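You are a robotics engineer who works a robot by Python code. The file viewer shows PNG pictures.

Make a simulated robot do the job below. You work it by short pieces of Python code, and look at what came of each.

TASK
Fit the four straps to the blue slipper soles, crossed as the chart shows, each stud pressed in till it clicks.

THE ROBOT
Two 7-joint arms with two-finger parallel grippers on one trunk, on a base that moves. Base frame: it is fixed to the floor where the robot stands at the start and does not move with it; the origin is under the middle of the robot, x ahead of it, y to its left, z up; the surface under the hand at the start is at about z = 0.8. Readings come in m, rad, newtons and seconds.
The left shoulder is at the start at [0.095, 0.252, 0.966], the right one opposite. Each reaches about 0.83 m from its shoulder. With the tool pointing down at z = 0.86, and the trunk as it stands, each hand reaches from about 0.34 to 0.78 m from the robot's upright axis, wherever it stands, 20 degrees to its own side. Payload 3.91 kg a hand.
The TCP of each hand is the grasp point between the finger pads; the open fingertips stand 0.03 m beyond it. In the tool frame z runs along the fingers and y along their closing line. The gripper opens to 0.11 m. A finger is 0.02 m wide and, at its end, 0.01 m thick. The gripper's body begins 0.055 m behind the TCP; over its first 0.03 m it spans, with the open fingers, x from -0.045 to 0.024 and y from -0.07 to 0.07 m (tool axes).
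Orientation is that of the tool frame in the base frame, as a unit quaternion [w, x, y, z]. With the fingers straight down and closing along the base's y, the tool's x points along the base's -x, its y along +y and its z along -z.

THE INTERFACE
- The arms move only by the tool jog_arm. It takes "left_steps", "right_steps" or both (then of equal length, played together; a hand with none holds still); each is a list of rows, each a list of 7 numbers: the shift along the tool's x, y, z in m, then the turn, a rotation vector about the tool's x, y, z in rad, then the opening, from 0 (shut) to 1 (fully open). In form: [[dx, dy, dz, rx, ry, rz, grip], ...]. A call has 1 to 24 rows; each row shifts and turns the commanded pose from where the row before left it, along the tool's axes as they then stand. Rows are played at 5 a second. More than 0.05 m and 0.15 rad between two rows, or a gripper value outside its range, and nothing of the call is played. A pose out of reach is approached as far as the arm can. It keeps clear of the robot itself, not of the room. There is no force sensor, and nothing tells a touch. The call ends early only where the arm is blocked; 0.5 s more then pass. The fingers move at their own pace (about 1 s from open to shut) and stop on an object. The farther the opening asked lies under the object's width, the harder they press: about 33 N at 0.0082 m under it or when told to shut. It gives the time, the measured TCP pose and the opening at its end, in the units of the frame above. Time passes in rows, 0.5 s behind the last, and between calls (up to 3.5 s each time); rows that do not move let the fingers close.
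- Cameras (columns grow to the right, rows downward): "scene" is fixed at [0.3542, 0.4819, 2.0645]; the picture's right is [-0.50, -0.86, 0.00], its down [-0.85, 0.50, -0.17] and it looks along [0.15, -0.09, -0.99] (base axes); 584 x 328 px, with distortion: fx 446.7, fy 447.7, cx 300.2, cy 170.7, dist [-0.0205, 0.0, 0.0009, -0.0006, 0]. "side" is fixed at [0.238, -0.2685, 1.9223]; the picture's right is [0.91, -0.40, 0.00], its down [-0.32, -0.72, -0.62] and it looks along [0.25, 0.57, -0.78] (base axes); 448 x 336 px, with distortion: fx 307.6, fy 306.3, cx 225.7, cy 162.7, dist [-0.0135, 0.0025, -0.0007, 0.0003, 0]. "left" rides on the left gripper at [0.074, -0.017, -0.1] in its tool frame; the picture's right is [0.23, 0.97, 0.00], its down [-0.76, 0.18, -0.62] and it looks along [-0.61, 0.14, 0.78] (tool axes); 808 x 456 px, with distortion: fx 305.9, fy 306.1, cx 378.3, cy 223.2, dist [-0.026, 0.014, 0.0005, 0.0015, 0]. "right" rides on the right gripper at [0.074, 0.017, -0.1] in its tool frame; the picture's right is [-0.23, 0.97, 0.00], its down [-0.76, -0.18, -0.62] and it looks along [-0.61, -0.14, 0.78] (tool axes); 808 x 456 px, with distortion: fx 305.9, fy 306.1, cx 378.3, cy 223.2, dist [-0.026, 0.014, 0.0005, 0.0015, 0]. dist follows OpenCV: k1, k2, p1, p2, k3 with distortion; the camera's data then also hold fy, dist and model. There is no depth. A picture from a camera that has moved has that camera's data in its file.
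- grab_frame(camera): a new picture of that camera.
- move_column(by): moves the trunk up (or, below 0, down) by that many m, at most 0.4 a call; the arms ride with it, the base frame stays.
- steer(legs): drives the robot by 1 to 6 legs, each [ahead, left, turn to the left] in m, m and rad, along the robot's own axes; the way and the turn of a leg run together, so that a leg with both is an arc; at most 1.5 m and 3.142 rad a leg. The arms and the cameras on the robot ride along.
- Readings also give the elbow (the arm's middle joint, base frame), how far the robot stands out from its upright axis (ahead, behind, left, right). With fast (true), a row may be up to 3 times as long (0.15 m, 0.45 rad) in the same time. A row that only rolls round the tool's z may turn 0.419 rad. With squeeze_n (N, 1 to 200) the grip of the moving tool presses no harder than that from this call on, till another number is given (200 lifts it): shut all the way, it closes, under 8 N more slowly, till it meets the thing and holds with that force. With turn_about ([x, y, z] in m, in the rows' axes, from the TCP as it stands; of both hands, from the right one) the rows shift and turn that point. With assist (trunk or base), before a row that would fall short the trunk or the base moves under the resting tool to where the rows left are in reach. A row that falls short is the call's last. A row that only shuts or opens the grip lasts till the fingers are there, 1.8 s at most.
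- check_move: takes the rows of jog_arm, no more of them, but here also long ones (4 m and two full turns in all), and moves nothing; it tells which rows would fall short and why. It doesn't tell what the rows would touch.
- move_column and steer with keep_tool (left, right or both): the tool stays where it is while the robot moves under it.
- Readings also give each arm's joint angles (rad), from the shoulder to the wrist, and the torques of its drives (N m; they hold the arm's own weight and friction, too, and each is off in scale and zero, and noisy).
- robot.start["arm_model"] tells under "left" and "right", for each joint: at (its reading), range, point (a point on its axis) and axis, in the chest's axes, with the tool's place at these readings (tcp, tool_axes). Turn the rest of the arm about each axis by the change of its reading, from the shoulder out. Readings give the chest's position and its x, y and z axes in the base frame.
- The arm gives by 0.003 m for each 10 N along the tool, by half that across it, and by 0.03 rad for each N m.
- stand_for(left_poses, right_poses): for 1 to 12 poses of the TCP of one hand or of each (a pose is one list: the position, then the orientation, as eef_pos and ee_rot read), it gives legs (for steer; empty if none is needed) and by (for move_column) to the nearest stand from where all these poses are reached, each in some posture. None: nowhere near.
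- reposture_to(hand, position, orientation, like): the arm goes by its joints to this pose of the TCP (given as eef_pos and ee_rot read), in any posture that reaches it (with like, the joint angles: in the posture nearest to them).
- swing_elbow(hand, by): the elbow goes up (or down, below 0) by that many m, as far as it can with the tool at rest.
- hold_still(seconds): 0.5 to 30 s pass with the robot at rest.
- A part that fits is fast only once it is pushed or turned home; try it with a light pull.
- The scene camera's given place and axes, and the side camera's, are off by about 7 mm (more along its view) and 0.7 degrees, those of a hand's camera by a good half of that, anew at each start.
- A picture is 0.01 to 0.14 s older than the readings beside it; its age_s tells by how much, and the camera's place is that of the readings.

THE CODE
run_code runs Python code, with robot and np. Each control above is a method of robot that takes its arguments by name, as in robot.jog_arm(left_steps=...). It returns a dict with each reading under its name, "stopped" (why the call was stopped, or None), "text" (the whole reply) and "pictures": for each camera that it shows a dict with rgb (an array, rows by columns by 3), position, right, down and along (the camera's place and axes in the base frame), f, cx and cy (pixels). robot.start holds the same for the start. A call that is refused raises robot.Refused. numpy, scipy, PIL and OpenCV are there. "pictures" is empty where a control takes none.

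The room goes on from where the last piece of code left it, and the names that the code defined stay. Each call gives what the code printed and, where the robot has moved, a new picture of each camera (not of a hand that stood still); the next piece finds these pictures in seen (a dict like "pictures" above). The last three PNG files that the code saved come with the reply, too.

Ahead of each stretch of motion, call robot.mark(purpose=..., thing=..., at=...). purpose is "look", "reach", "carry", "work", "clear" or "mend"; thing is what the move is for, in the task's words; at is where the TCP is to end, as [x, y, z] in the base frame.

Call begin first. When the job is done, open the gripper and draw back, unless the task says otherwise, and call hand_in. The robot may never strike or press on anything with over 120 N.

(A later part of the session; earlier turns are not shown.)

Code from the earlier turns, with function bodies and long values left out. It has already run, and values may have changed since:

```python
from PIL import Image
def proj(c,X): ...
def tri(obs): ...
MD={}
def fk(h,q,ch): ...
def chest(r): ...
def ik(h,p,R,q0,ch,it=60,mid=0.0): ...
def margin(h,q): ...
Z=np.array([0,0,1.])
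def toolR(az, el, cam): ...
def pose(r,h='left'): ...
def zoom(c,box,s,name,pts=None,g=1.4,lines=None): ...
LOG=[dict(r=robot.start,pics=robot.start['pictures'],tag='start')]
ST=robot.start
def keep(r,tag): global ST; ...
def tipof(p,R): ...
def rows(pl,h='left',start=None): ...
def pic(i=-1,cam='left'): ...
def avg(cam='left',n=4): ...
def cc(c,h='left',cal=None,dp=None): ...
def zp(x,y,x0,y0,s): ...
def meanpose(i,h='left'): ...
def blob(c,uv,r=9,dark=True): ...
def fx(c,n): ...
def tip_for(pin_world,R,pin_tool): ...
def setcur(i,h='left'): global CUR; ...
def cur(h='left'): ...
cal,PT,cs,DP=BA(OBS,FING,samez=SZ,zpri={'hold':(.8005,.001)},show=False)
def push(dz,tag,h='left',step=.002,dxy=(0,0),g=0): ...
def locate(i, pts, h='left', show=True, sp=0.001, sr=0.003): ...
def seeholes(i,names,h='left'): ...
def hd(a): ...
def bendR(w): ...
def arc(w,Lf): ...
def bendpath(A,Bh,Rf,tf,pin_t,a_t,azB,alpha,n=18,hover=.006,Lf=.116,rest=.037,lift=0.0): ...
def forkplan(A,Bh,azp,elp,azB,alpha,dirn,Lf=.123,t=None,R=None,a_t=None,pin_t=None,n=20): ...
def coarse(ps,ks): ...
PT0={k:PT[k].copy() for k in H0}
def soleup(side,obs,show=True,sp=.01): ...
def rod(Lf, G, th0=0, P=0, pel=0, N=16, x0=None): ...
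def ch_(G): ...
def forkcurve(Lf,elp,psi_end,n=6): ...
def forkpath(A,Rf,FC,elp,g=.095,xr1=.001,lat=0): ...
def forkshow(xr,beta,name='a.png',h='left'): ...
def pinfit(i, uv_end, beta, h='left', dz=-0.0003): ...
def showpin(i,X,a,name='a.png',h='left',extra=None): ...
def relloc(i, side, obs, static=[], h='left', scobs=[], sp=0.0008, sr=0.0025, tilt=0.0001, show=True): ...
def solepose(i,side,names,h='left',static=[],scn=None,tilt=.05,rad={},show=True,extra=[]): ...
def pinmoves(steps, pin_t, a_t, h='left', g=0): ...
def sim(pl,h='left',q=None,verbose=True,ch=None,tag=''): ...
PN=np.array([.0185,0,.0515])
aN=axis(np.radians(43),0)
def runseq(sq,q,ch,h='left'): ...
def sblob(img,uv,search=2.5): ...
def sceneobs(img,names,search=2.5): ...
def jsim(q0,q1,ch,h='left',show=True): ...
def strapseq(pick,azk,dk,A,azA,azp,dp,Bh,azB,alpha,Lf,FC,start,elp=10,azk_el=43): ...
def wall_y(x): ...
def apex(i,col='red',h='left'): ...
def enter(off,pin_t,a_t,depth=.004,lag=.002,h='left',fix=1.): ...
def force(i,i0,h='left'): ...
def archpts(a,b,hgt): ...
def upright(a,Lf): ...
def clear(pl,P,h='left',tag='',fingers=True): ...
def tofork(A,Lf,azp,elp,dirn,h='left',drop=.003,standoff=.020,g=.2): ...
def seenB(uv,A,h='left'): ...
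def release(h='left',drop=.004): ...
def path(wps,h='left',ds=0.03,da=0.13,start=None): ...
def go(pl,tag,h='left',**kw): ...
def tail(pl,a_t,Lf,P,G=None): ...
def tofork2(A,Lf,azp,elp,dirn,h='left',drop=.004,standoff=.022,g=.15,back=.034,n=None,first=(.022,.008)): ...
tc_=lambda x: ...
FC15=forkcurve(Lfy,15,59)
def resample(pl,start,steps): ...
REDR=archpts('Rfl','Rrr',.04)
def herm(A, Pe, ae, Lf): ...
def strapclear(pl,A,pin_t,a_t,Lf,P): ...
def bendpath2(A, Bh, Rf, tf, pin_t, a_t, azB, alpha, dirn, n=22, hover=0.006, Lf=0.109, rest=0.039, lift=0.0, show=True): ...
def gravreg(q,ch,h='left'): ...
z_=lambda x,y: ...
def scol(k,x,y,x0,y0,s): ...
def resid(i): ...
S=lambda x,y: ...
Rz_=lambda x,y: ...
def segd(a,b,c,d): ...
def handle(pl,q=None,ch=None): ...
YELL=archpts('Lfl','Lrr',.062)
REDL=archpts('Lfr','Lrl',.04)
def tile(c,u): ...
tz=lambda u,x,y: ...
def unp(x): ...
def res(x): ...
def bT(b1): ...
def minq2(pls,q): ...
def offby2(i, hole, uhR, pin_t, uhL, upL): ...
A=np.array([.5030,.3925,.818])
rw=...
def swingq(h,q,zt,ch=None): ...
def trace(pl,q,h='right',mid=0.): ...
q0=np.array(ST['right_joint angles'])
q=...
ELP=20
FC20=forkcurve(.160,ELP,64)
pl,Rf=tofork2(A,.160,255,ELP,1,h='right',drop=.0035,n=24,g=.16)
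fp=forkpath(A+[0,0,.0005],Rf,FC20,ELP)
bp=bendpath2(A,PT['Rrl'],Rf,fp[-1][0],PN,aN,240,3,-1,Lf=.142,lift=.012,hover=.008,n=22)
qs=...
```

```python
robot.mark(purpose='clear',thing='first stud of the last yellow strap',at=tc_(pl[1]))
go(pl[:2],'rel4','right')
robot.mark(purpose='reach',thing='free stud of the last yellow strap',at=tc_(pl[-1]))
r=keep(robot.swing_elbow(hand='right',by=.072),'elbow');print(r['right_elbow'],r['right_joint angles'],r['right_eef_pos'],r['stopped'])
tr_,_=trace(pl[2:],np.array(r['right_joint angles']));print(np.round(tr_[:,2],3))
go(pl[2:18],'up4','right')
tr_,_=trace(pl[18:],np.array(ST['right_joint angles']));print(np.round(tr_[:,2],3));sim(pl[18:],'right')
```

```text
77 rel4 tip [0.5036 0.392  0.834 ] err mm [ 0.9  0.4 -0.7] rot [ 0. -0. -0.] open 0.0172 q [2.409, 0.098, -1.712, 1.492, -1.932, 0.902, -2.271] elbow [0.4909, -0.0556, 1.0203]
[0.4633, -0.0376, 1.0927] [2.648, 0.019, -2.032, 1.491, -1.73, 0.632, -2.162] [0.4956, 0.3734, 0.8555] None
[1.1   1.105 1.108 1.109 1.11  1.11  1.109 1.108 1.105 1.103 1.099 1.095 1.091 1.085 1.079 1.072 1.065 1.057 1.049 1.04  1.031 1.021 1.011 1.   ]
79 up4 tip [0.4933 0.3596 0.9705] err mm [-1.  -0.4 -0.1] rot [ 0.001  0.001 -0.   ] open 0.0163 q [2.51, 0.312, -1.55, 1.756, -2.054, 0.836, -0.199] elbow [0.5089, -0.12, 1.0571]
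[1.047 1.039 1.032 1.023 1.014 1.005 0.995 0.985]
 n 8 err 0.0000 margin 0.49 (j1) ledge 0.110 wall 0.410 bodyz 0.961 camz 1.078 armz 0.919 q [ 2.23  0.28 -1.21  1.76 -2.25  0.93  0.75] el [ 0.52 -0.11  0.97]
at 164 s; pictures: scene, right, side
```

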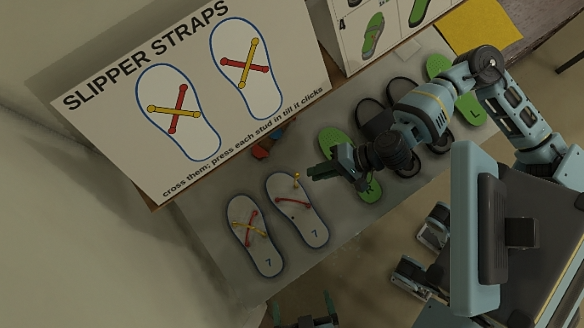

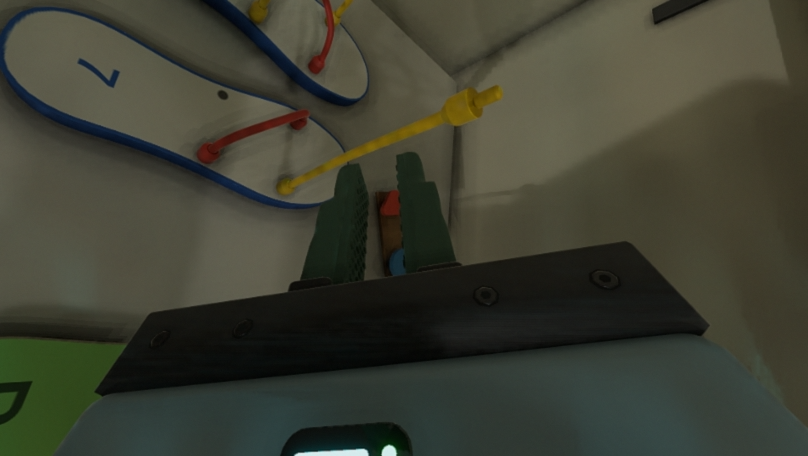

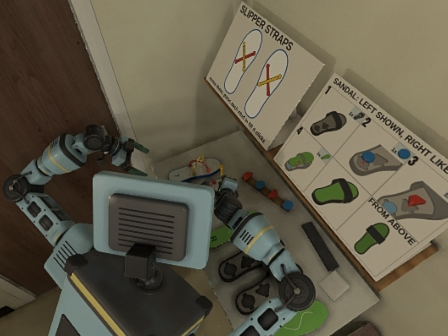

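```python
LOG[79]['pics']['right']=avg('right',4)
go(pl[18:],'tofork4','right');i=len(LOG)-1;LOG[i]['pics']['right']=avg('right',6)
a=zoom(pic(i,'right'),(345,95,408,158),800/63,None,g=1.6);b=zoom(pic(79,'right'),(440,70,503,133),800/63,None,g=1.6)
Image.fromarray(np.hstack([a[:800,:800],b[:800,:800]])).save('a.png')
```

```text
80 tofork4 tip [0.4971 0.3708 1.0072] err mm [-0.2 -0.4  0.2] rot [-0.     0.002  0.002] open 0.011 q [2.25, 0.295, -1.255, 1.756, -2.253, 0.899, 0.784] elbow [0.5177, -0.1148, 0.9839]
at 166 s; pictures: scene, right, side, a.png
```

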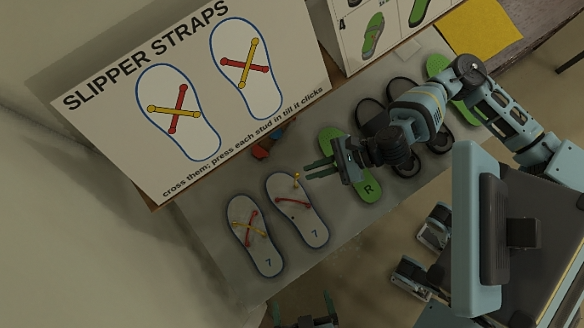

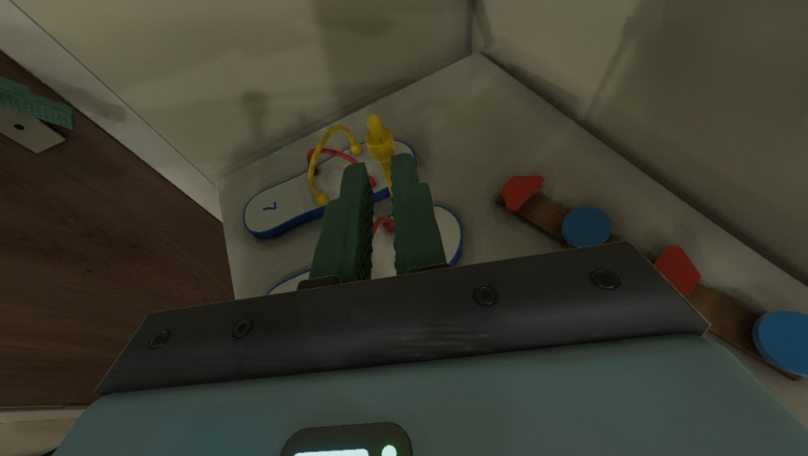

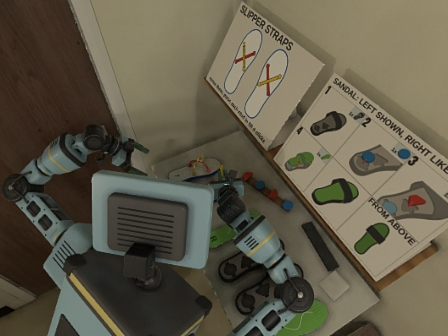

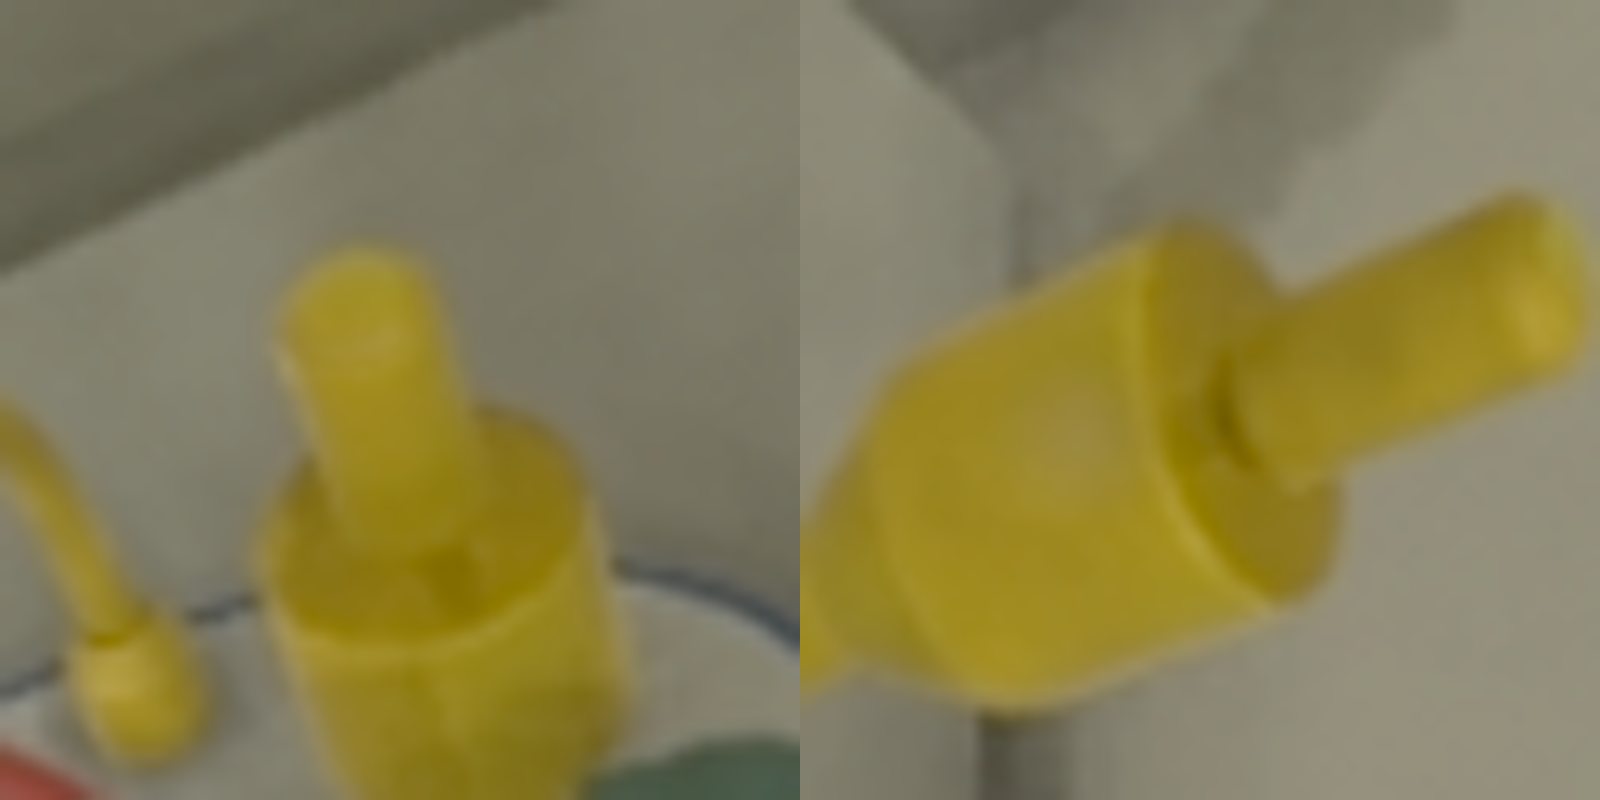

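```python
c80=cc(pic(80,'right'),'right',None,meanpose(80,'right'));c79=cc(pic(79,'right'),'right',None,meanpose(79,'right'))
uF=zp(425,525,345,95,800/63)
X,e=tri([(c80,uF),(c79,zp(437,410,440,70,800/63))]);print(X,e,X-A,'Lf',X[2]-.818-.034)
print(seenB(uF,A,'right'))
t,R=cur('right');print('lateral',R[:,1]@(X-t),R[:,1]@(A-t))
```

```text
[0.5041 0.392  1.0121] [np.float64(0.0003280910154665147), np.float64(0.00032809101546662394)] [ 0.0011 -0.0005  0.1941] Lf 0.1600550176877892
(array([0.504 , 0.3922, 1.0123]), array([0.0124, 0.001 , 0.0495]))
lateral 0.001164707077877334 0.0004222300536756241
at 166 s; pictures: none, as the robot has not moved
```

```python
Af=A+R[:,1]*.0006
fp=forkpath(Af+[0,0,.0005],Rf,FC20,ELP)
pl=resample(fp,cur('right')[0],[8,8,5,5,7,9,11,12,12,12,12,12,11,9,7,4])
tr_,_=trace(pl,np.array(ST['right_joint angles']));print(np.round(tr_[[0,5,10,-1],:3],3));sim(pl,'right')
msg=robot.check_move(right_steps=rows(pl,'right'))['text'];print(msg)
if 'every row' in msg:
    go(pl,'fork4','right');i=len(LOG)-1;LOG[i]['pics']['right']=avg('right',4)
    forkshow(.003,45,h='right')
```

```text
[[ 0.517 -0.106  0.985]
 [ 0.509 -0.078  0.987]
 [ 0.49  -0.035  0.978]
 [ 0.476 -0.01   0.965]]
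 n 16 err 0.0000 margin 0.37 (j2) ledge 0.107 wall 0.292 bodyz 0.936 camz 1.058 armz 0.915 q [ 2.21 -0.03 -1.37  1.2  -2.24  0.64  0.61] el [ 0.48 -0.01  0.97]
every row is in reach
81 fork4 tip [0.5307 0.493  0.9482] err mm [ 0.4  0.7 -0.9] rot [-0.001 -0.002  0.002] open 0.0102 q [2.194, -0.038, -1.337, 1.187, -2.246, 0.656, 0.581] elbow [0.4737, -0.0094, 0.9657]
at 170 s; pictures: scene, right, side, a.png
```

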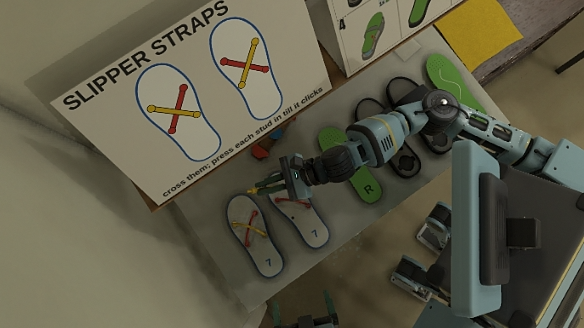

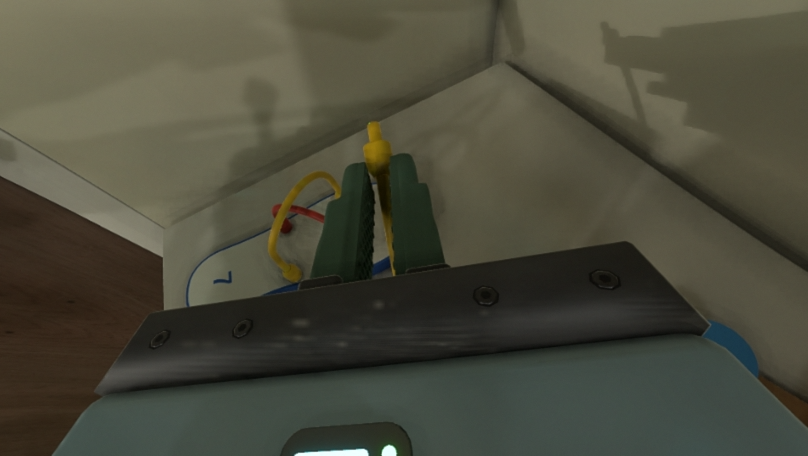

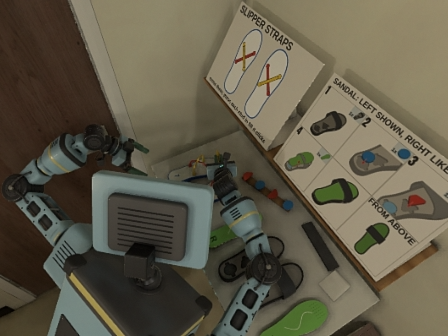

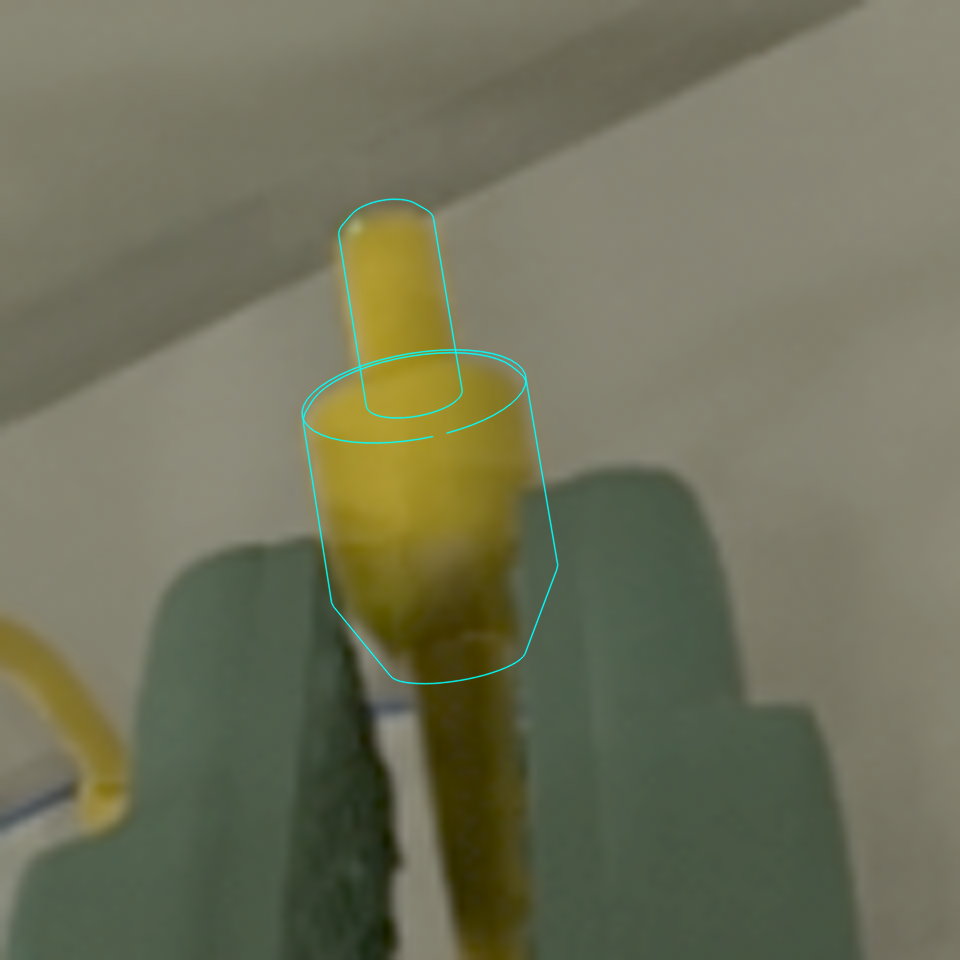

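```python
t,R=cur('right');go([(t,R,0)],'close4b','right');i=len(LOG)-1;LOG[i]['pics']['right']=avg('right',6);iFree=i
PB,aB=pinfit(i,apex(i,'yellow','right'),42.5,'right');print(PB,aB,ST['right_opening'])
showpin(i,PB,aB,h='right')
sc=avg('scene',6);cs=fx(sc,'scene');soleup('R',sceneobs(sc,['Rrl'])+[(cs,'Rfr',proj(cs,A)[0],.4)]);print(PT['Rrl'])
t,R=cur('right')
bp=bendpath2(PT['Rfr'],PT['Rrl'],R,t,PB,aB,240,3,-1,Lf=.143,lift=.010,hover=.007,n=22);print(len(bp))
tr_,qs=trace(bp,np.array(ST['right_joint angles']));print('elbow z %.3f..%.3f'%(tr_[:,2].min(),tr_[:,2].max()),'q2 min %.2f'%tr_[:,3].min());sim(bp,'right')
clear(bp,REDR,'right','red');clear(bp,np.vstack([REDL,YELL]),'right','left slipper')
print(np.round(strapclear(bp,PT['Rfr'],PB,aB,.160,np.vstack([REDL,REDR,YELL])).min(0),3))
print(robot.check_move(right_steps=rows(bp,'right'))['text'])
```

```text
82 close4b tip [0.5305 0.4932 0.9479] err mm [-0.5  0.5 -0.4] rot [ 0.001 -0.     0.   ] open 0.0054 q [2.194, -0.04, -1.337, 1.189, -2.248, 0.656, 0.581] elbow [0.4737, -0.0094, 0.9657]
[ 0.0181 -0.0001  0.0516] [0.6756 0.     0.7373] 0.0054
sole R [ 0.0026 -0.0014 -0.0043] [-0.   0.2  0.1 -0.5]
[0.4317 0.4456 0.818 ]
twist [-12, -20, -12, -28] offsets [ 0.0057  0.019  -0.0043] [ 0.0041 -0.003   0.0265] roll -2.94
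22
elbow z 0.975..1.096 q2 min -0.19
 n 22 err 0.0000 margin 0.23 (j2) ledge 0.123 wall 0.257 bodyz 0.895 camz 0.880 armz 0.921 q [ 2.49 -0.14 -1.73  1.38 -1.92  0.98 -1.99] el [0.44 0.01 1.05]
red clear {'body': (0.043, 9), 'top': (0.054, 21), 'cam': (0.107, 21), 'wrist': (0.107, 21), 'finger': (0.012, 21)}
left slipper clear {'body': (0.132, 6), 'top': (0.134, 21), 'cam': (0.175, 10), 'wrist': (0.189, 9), 'finger': (0.053, 9)}
[0.02  0.024 0.417 0.446 0.825 0.902]
every row is in reach
at 171 s; pictures: scene, right, side, a.png
```

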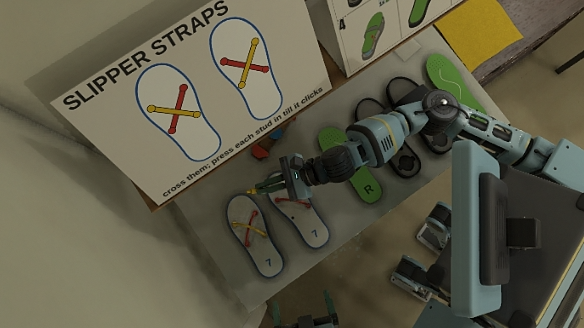

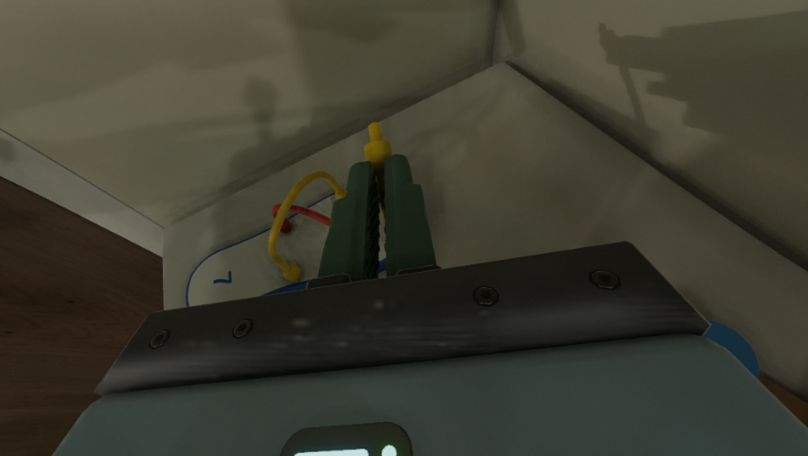

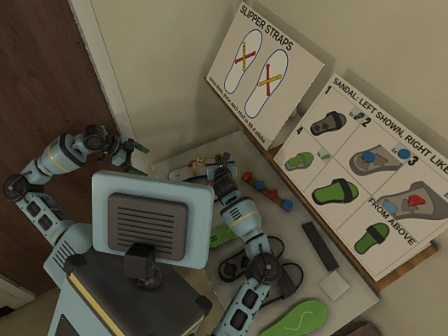

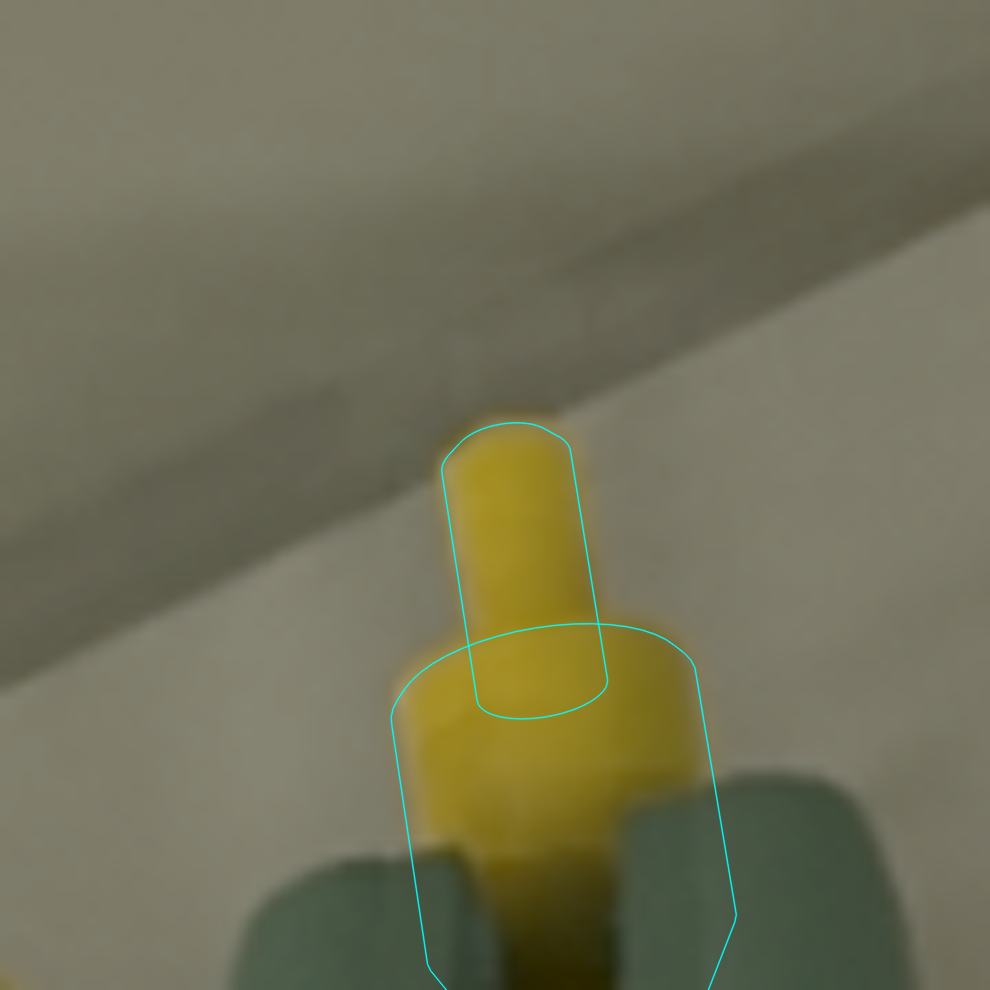

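```python
robot.mark(purpose='carry',thing='second stud of the last yellow strap over the red one to the right sole rear-left hole',at=tc_(bp[-1]))
go(bp,'bend4','right');i=len(LOG)-1;LOG[i]['pics']={'right':avg('right',6),'left':avg('left',8)}
print(ST['chest position'],ST['right_joint torques'])
PB2,_=pinfit(i,apex(i,'yellow','right'),42,'right');print(PB2)
print(showpin(i,PB,aB,h='right'));zoom(pic(i,'left'),(305,55,395,145),11,'b.png',g=1.6)
sc=avg('scene',6);cs=fx(sc,'scene');uu=proj(cs,[PT[k] for k in PT0])
zoom(sc,(uu[:,0].min()-40,uu[:,1].min()-40,uu[:,0].max()+40,uu[:,1].max()+40),6,'c.png',pts=uu)
```

```text
83 bend4 tip [0.432  0.4446 0.8537] err mm [-0.2  0.8  0.6] rot [-0.004  0.     0.001] open 0.0054 q [2.58, -0.159, -1.817, 1.379, -1.831, 0.902, -1.972] elbow [0.4355, 0.0163, 1.0669]
[0.0716, 0.03, 0.9781] [13.81, 3.11, 5.78, -3.11, -0.48, -0.3, -0.03]
[ 0.0177 -0.0003  0.0517]
(328, 84)
at 176 s; pictures: scene, right, side, a.png, b.png, c.png
```

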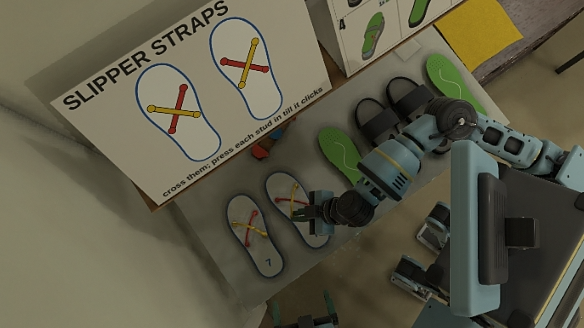

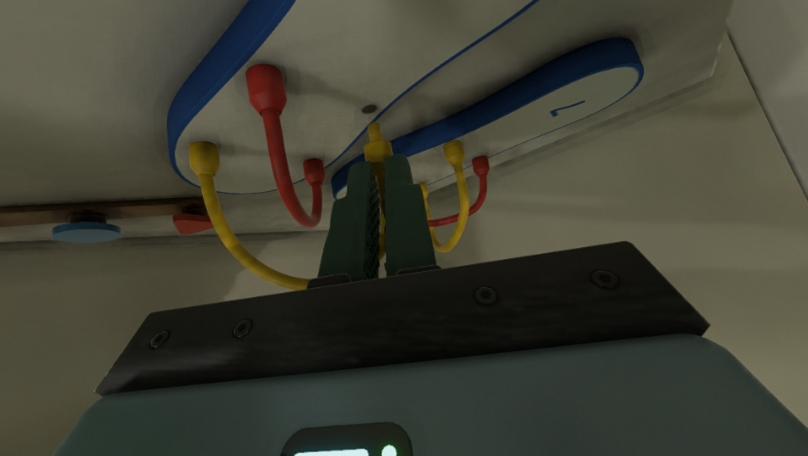

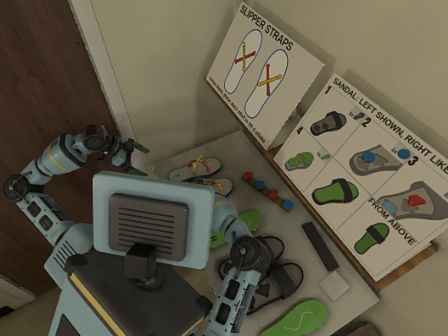

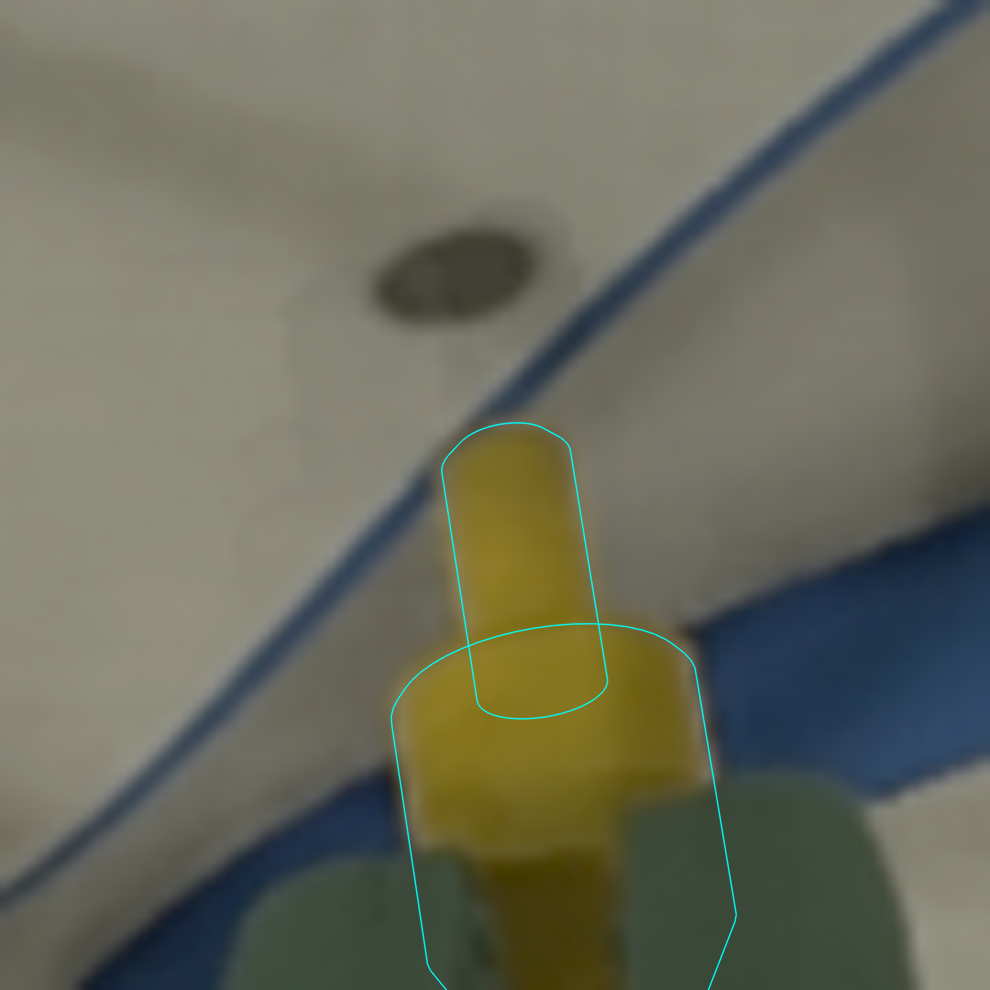

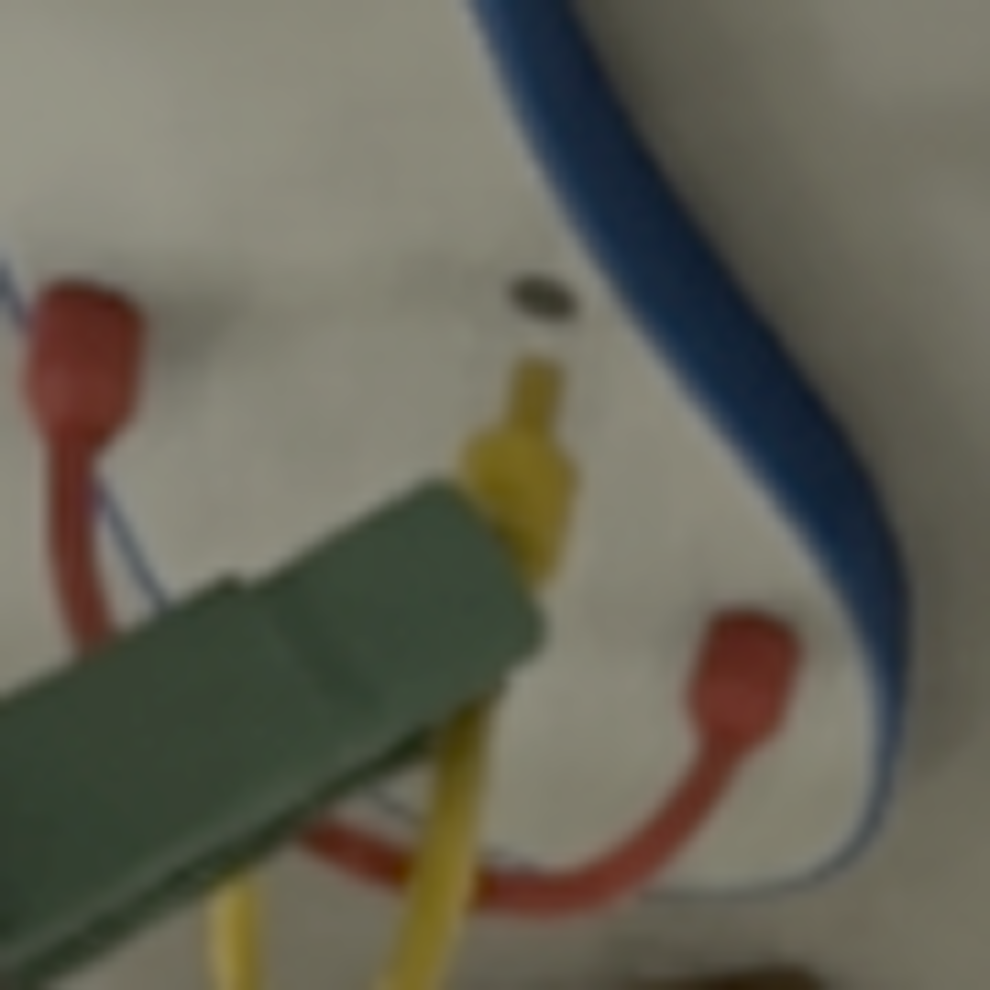

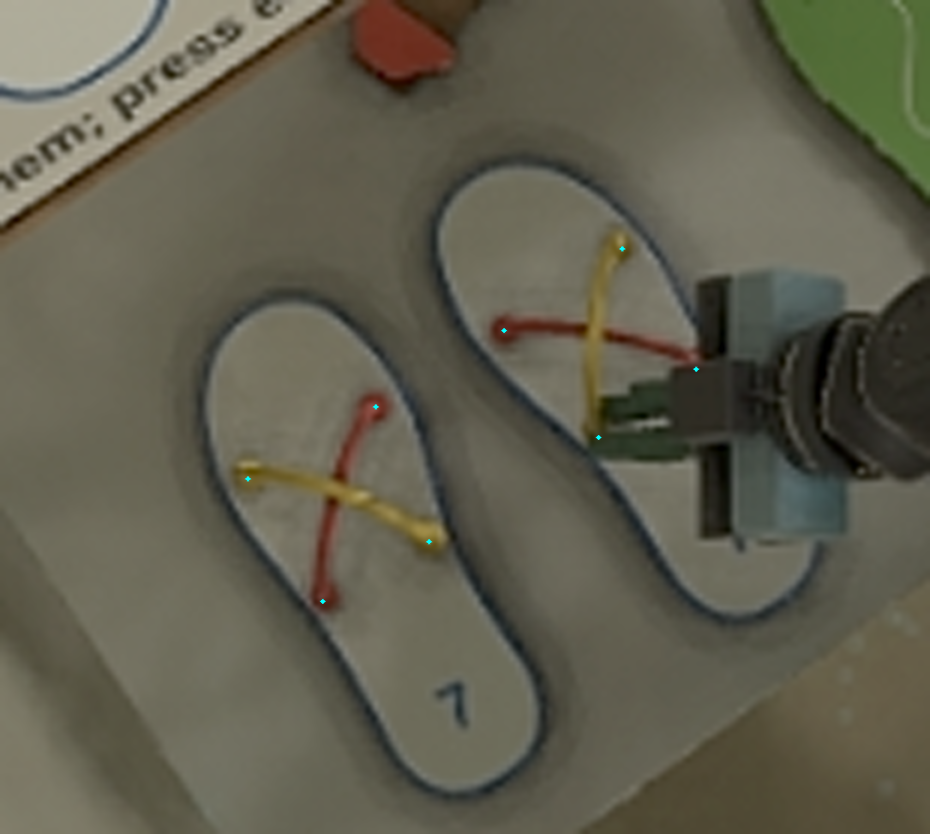

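```python
i=83;iFree=83;im=pic(i,'right');il=pic(i,'left')
PB,aB=pinfit(i,apex(i,'yellow','right'),42.5,'right')
u1=blob(im,zp(455,277,328,84,11),9);print(u1,zp(455,277,328,84,11))
p,R=locate(i,[(PT['Rrl'],u1,.5)],'right');setcur(i,'right')
print('off',p+R@PB-PT['Rrl'],'axis',R@aB)
print(offby2(i,PT['Rrl'],u1,PB,zp(543,298,305,55,11),zp(540,364,305,55,11)),blob(il,zp(543,298,305,55,11),4),zp(543,298,305,55,11))
cl=cc(il,'left',None,meanpose(i,'left'));P=p+R@PB;d_=proj(cl,P)[0]-proj(cl,P-R@aB*.025)[0];print('axis in left view',np.degrees(np.arctan2(d_[0],-d_[1])),np.degrees(np.arctan2(540-505,560-364)))
```

```text
(np.float64(369.2863310308183), np.float64(108.63057917109458)) (368.9090909090909, 108.72727272727272)
loc 83 [ 0.4 -0.   0.3  0.1 -0.2 -0.1] [-0.1  0.1] [0.4325 0.4448 0.8544]
off [0.0006 0.0012 0.0085] axis [-0.0412  0.0286 -0.9987]
(array([0.0005, 0.0011, 0.0086]), array([ 0.1, -0.2,  0. ,  0.9])) (np.float64(353.87171289265444), np.float64(81.66569111489582)) (353.9090909090909, 81.63636363636364)
axis in left view 11.875634401204731 10.124671655397817
at 176 s; pictures: none, as the robot has not moved
```

```python
off=np.array([.0005,.0011,.0086])
pl=enter(off,PB,aB,depth=.004,lag=.0015,h='right');print(robot.check_move(right_steps=rows(pl+[(pl[-1][0]-Z*.02,pl[-1][1],0)],'right'))['text'])
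go(pl,'enter4b','right');i=len(LOG)-1;LOG[i]['pics']={'right':avg('right',4),'left':avg('left',6)}
print(force(i,83,'right'),cur('right')[0]);showpin(i,PB,aB,h='right');zoom(pic(i,'left'),(305,55,395,145),11,'b.png',g=1.6)
```

```text
every row is in reach
84 enter4b tip [0.4301 0.443  0.8418] err mm [-0.8 -1.6  1.5] rot [ 0.005 -0.002  0.001] open 0.0054 q [2.466, -0.161, -1.728, 1.382, -1.974, 1.021, -1.995] elbow [0.445, 0.0199, 1.037]
[-1.1 -0.3 -3.6] [0.4302 0.4426 0.8418]
at 177 s; pictures: scene, right, side, a.png, b.png
```

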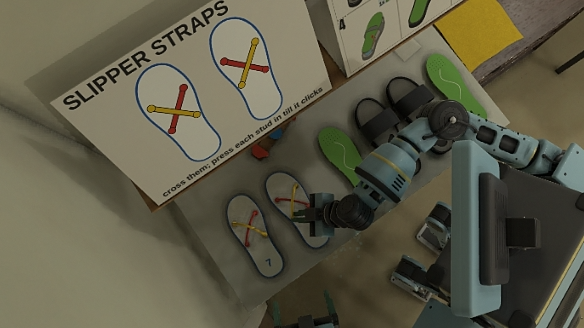

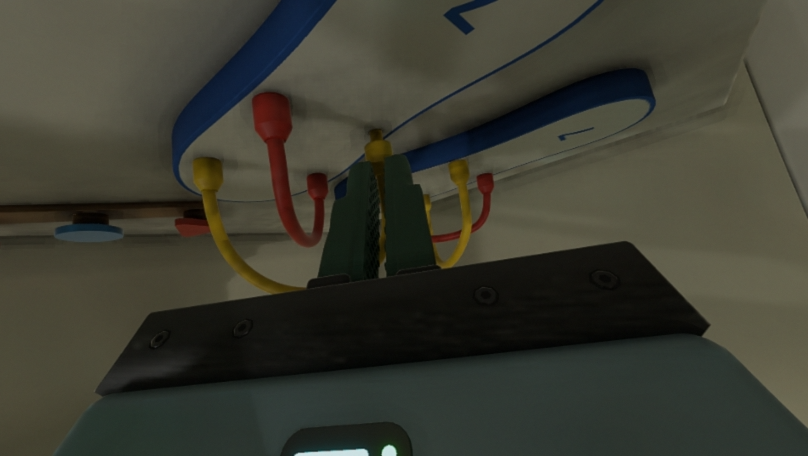

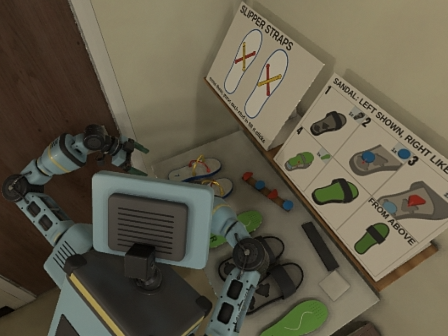

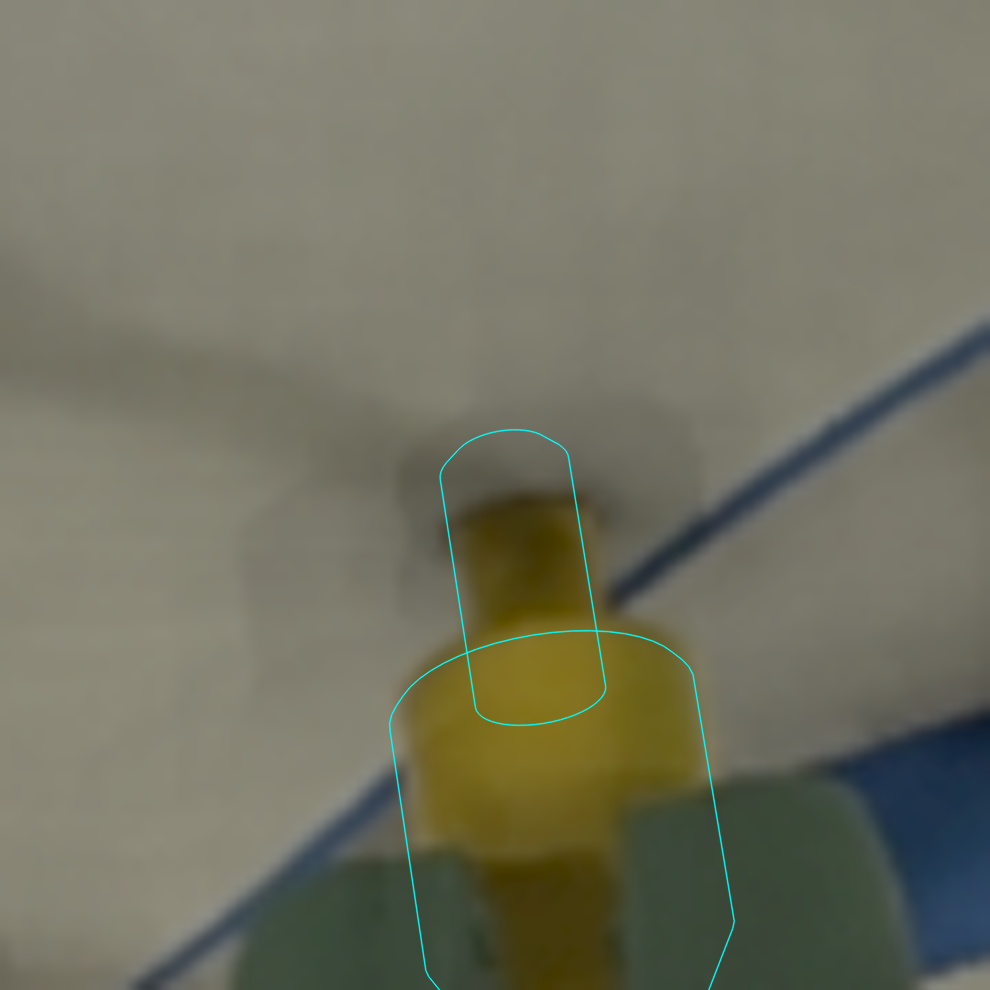

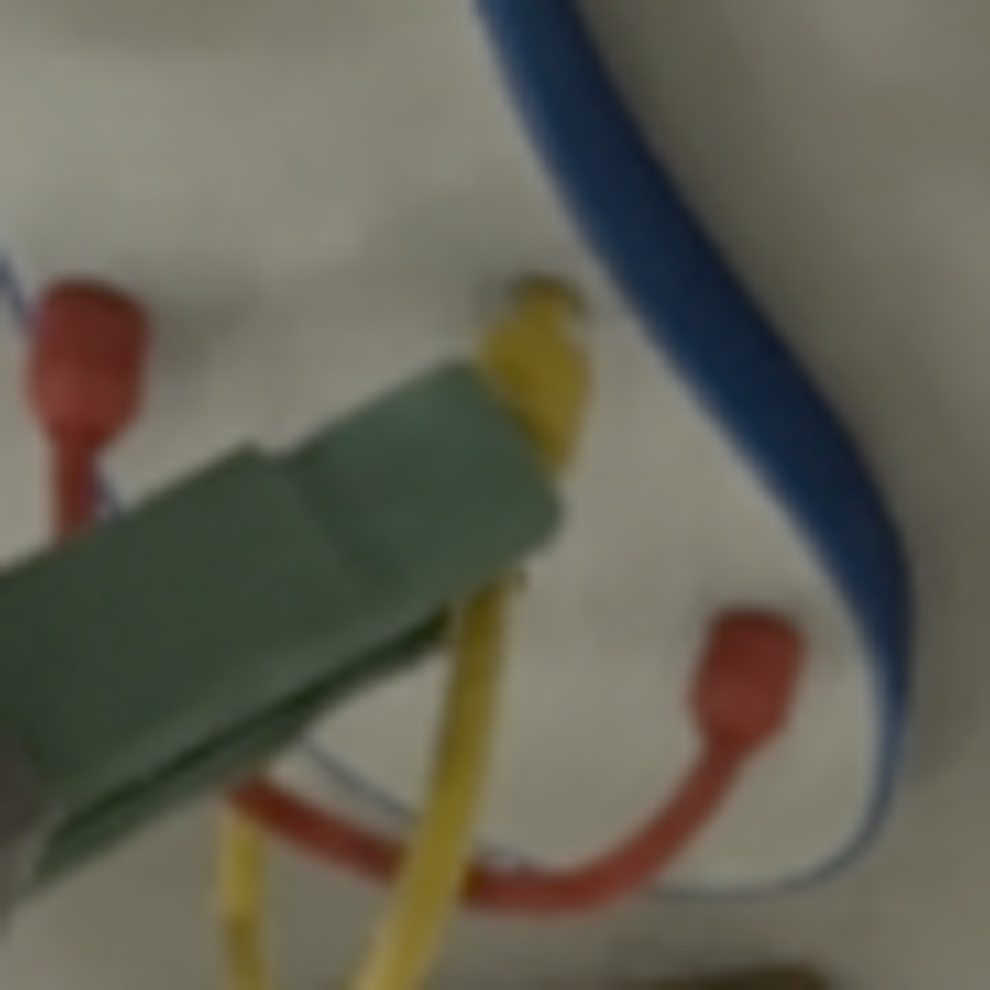

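```python
t,R=cur('right')
robot.mark(purpose='work',thing='press the last stud home, right sole',at=[float(v) for v in t-.03*R[:,2]-Z*.008])
push(.022,'press4b','right',step=.0032)
i=len(LOG)-1;LOG[i]['pics']['left']=avg('left',6)
print(force(i,83,'right'),cur('right')[0]);showpin(i,PB,aB,h='right');zoom(pic(i,'left'),(305,55,395,145),11,'b.png',g=1.6)
```

```text
85 press4b tip [0.4304 0.4443 0.833 ] err mm [ 0.2  1.7 13.3] rot [ 0.022 -0.012  0.003] open 0.0053 q [2.45, -0.157, -1.749, 1.401, -2.03, 1.002, -1.951] elbow [0.4429, 0.0206, 1.0338]
torques [3.56, -0.94, -2.02, 2.14, 1.62, 0.7, -0.03]
[ -1.8   0.6 -20.4] [0.4309 0.4438 0.8336]
at 179 s; pictures: scene, right, side, a.png, b.png
```

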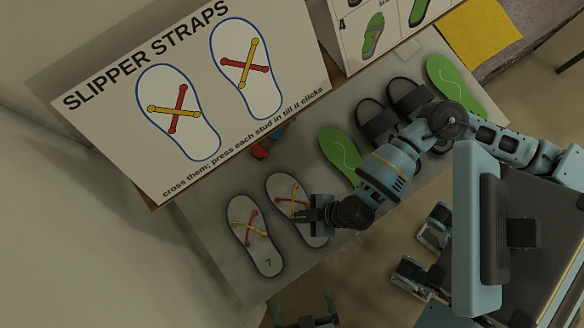

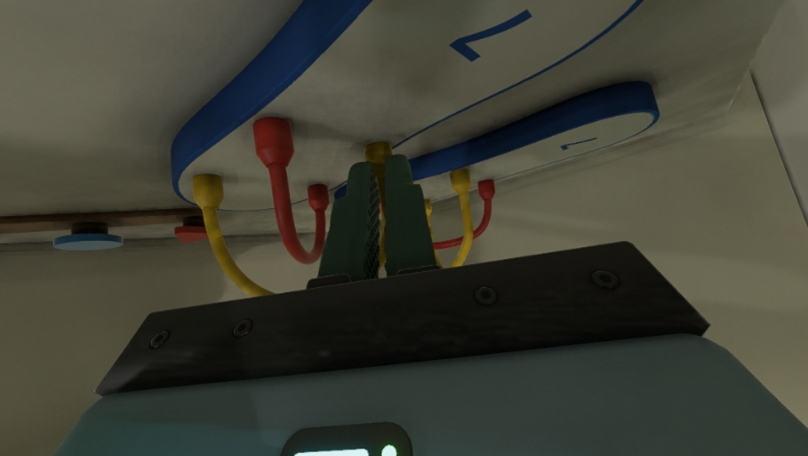

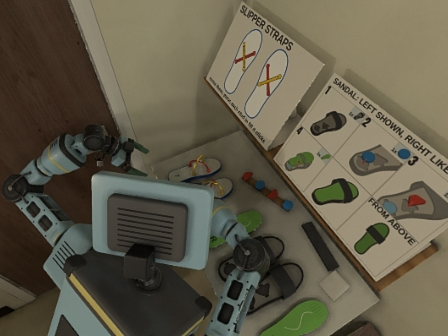

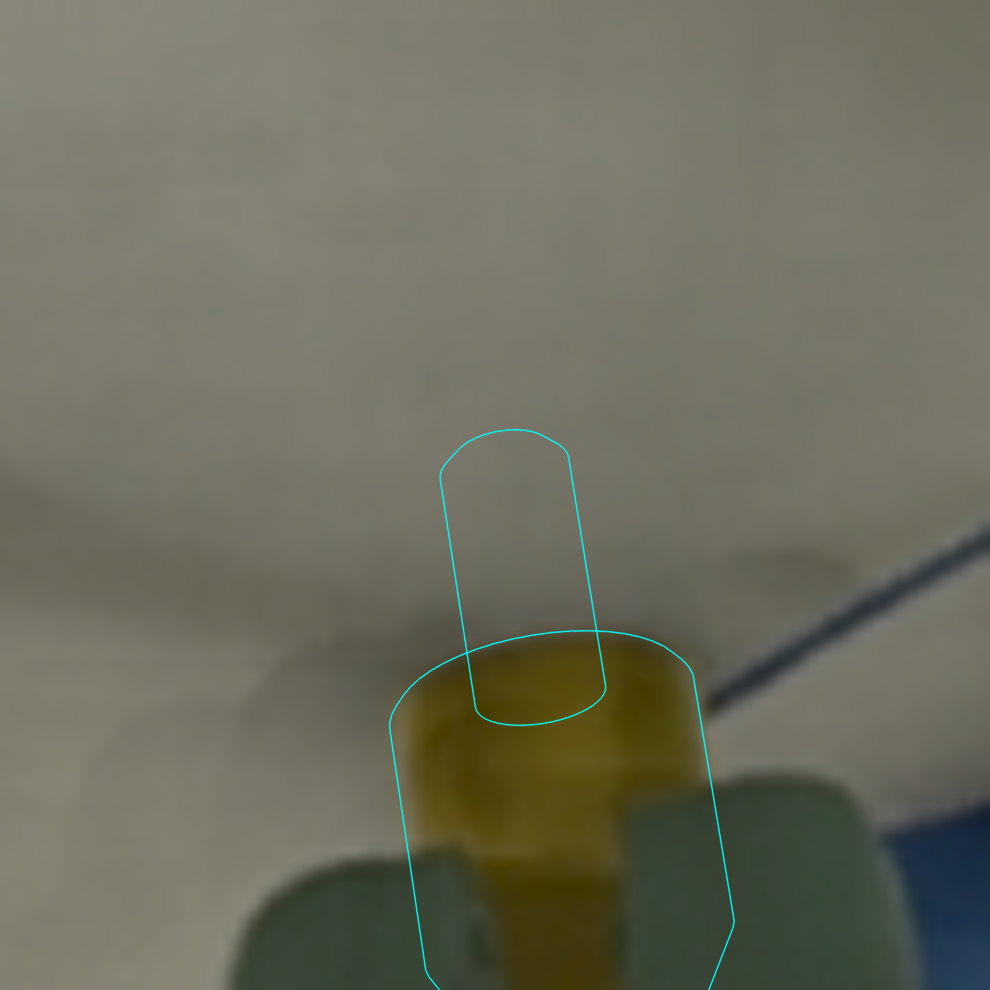

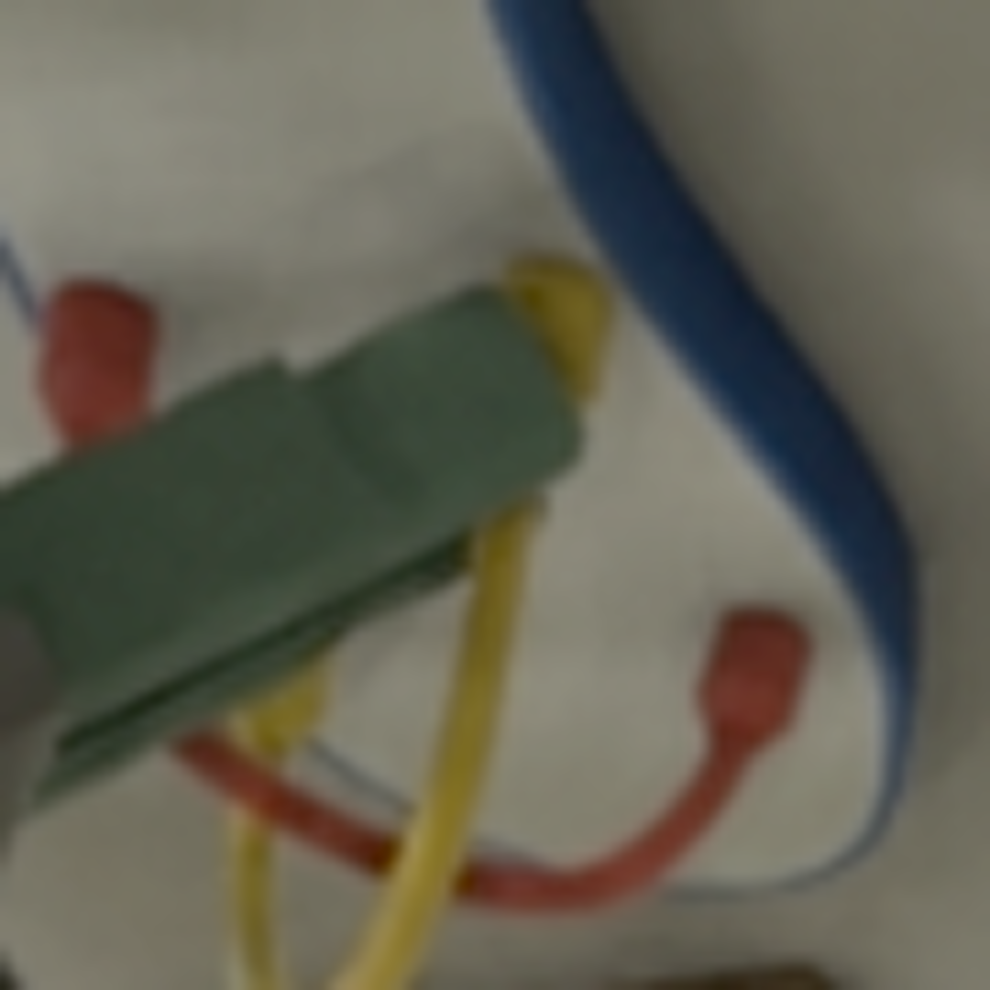

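```python
t,R=cur('right')
robot.mark(purpose='work',thing='check the last stud with a light pull',at=[float(v) for v in t-.03*R[:,2]+Z*.005])
push(-.0205,'pull4b','right',step=.0052)
i=len(LOG)-1;LOG[i]['pics']['left']=avg('left',6)
print(force(i,83,'right'),cur('right')[0]);showpin(i,PB,aB,h='right');zoom(pic(i,'left'),(305,55,395,145),11,'b.png',g=1.6)
```

```text
86 pull4b tip [0.4315 0.4446 0.8365] err mm [  0.6   0.8 -17.6] rot [-0.029  0.017 -0.002] open 0.0053 q [2.461, -0.164, -1.731, 1.375, -1.972, 1.021, -1.998] elbow [0.4404, 0.0215, 1.0342]
torques [14.41, 1.76, 6.92, -2.48, -0.49, -0.35, -0.15]
[-1.9 -1.2  2.1] [0.4313 0.4446 0.8368]
at 180 s; pictures: scene, right, side, a.png, b.png
```

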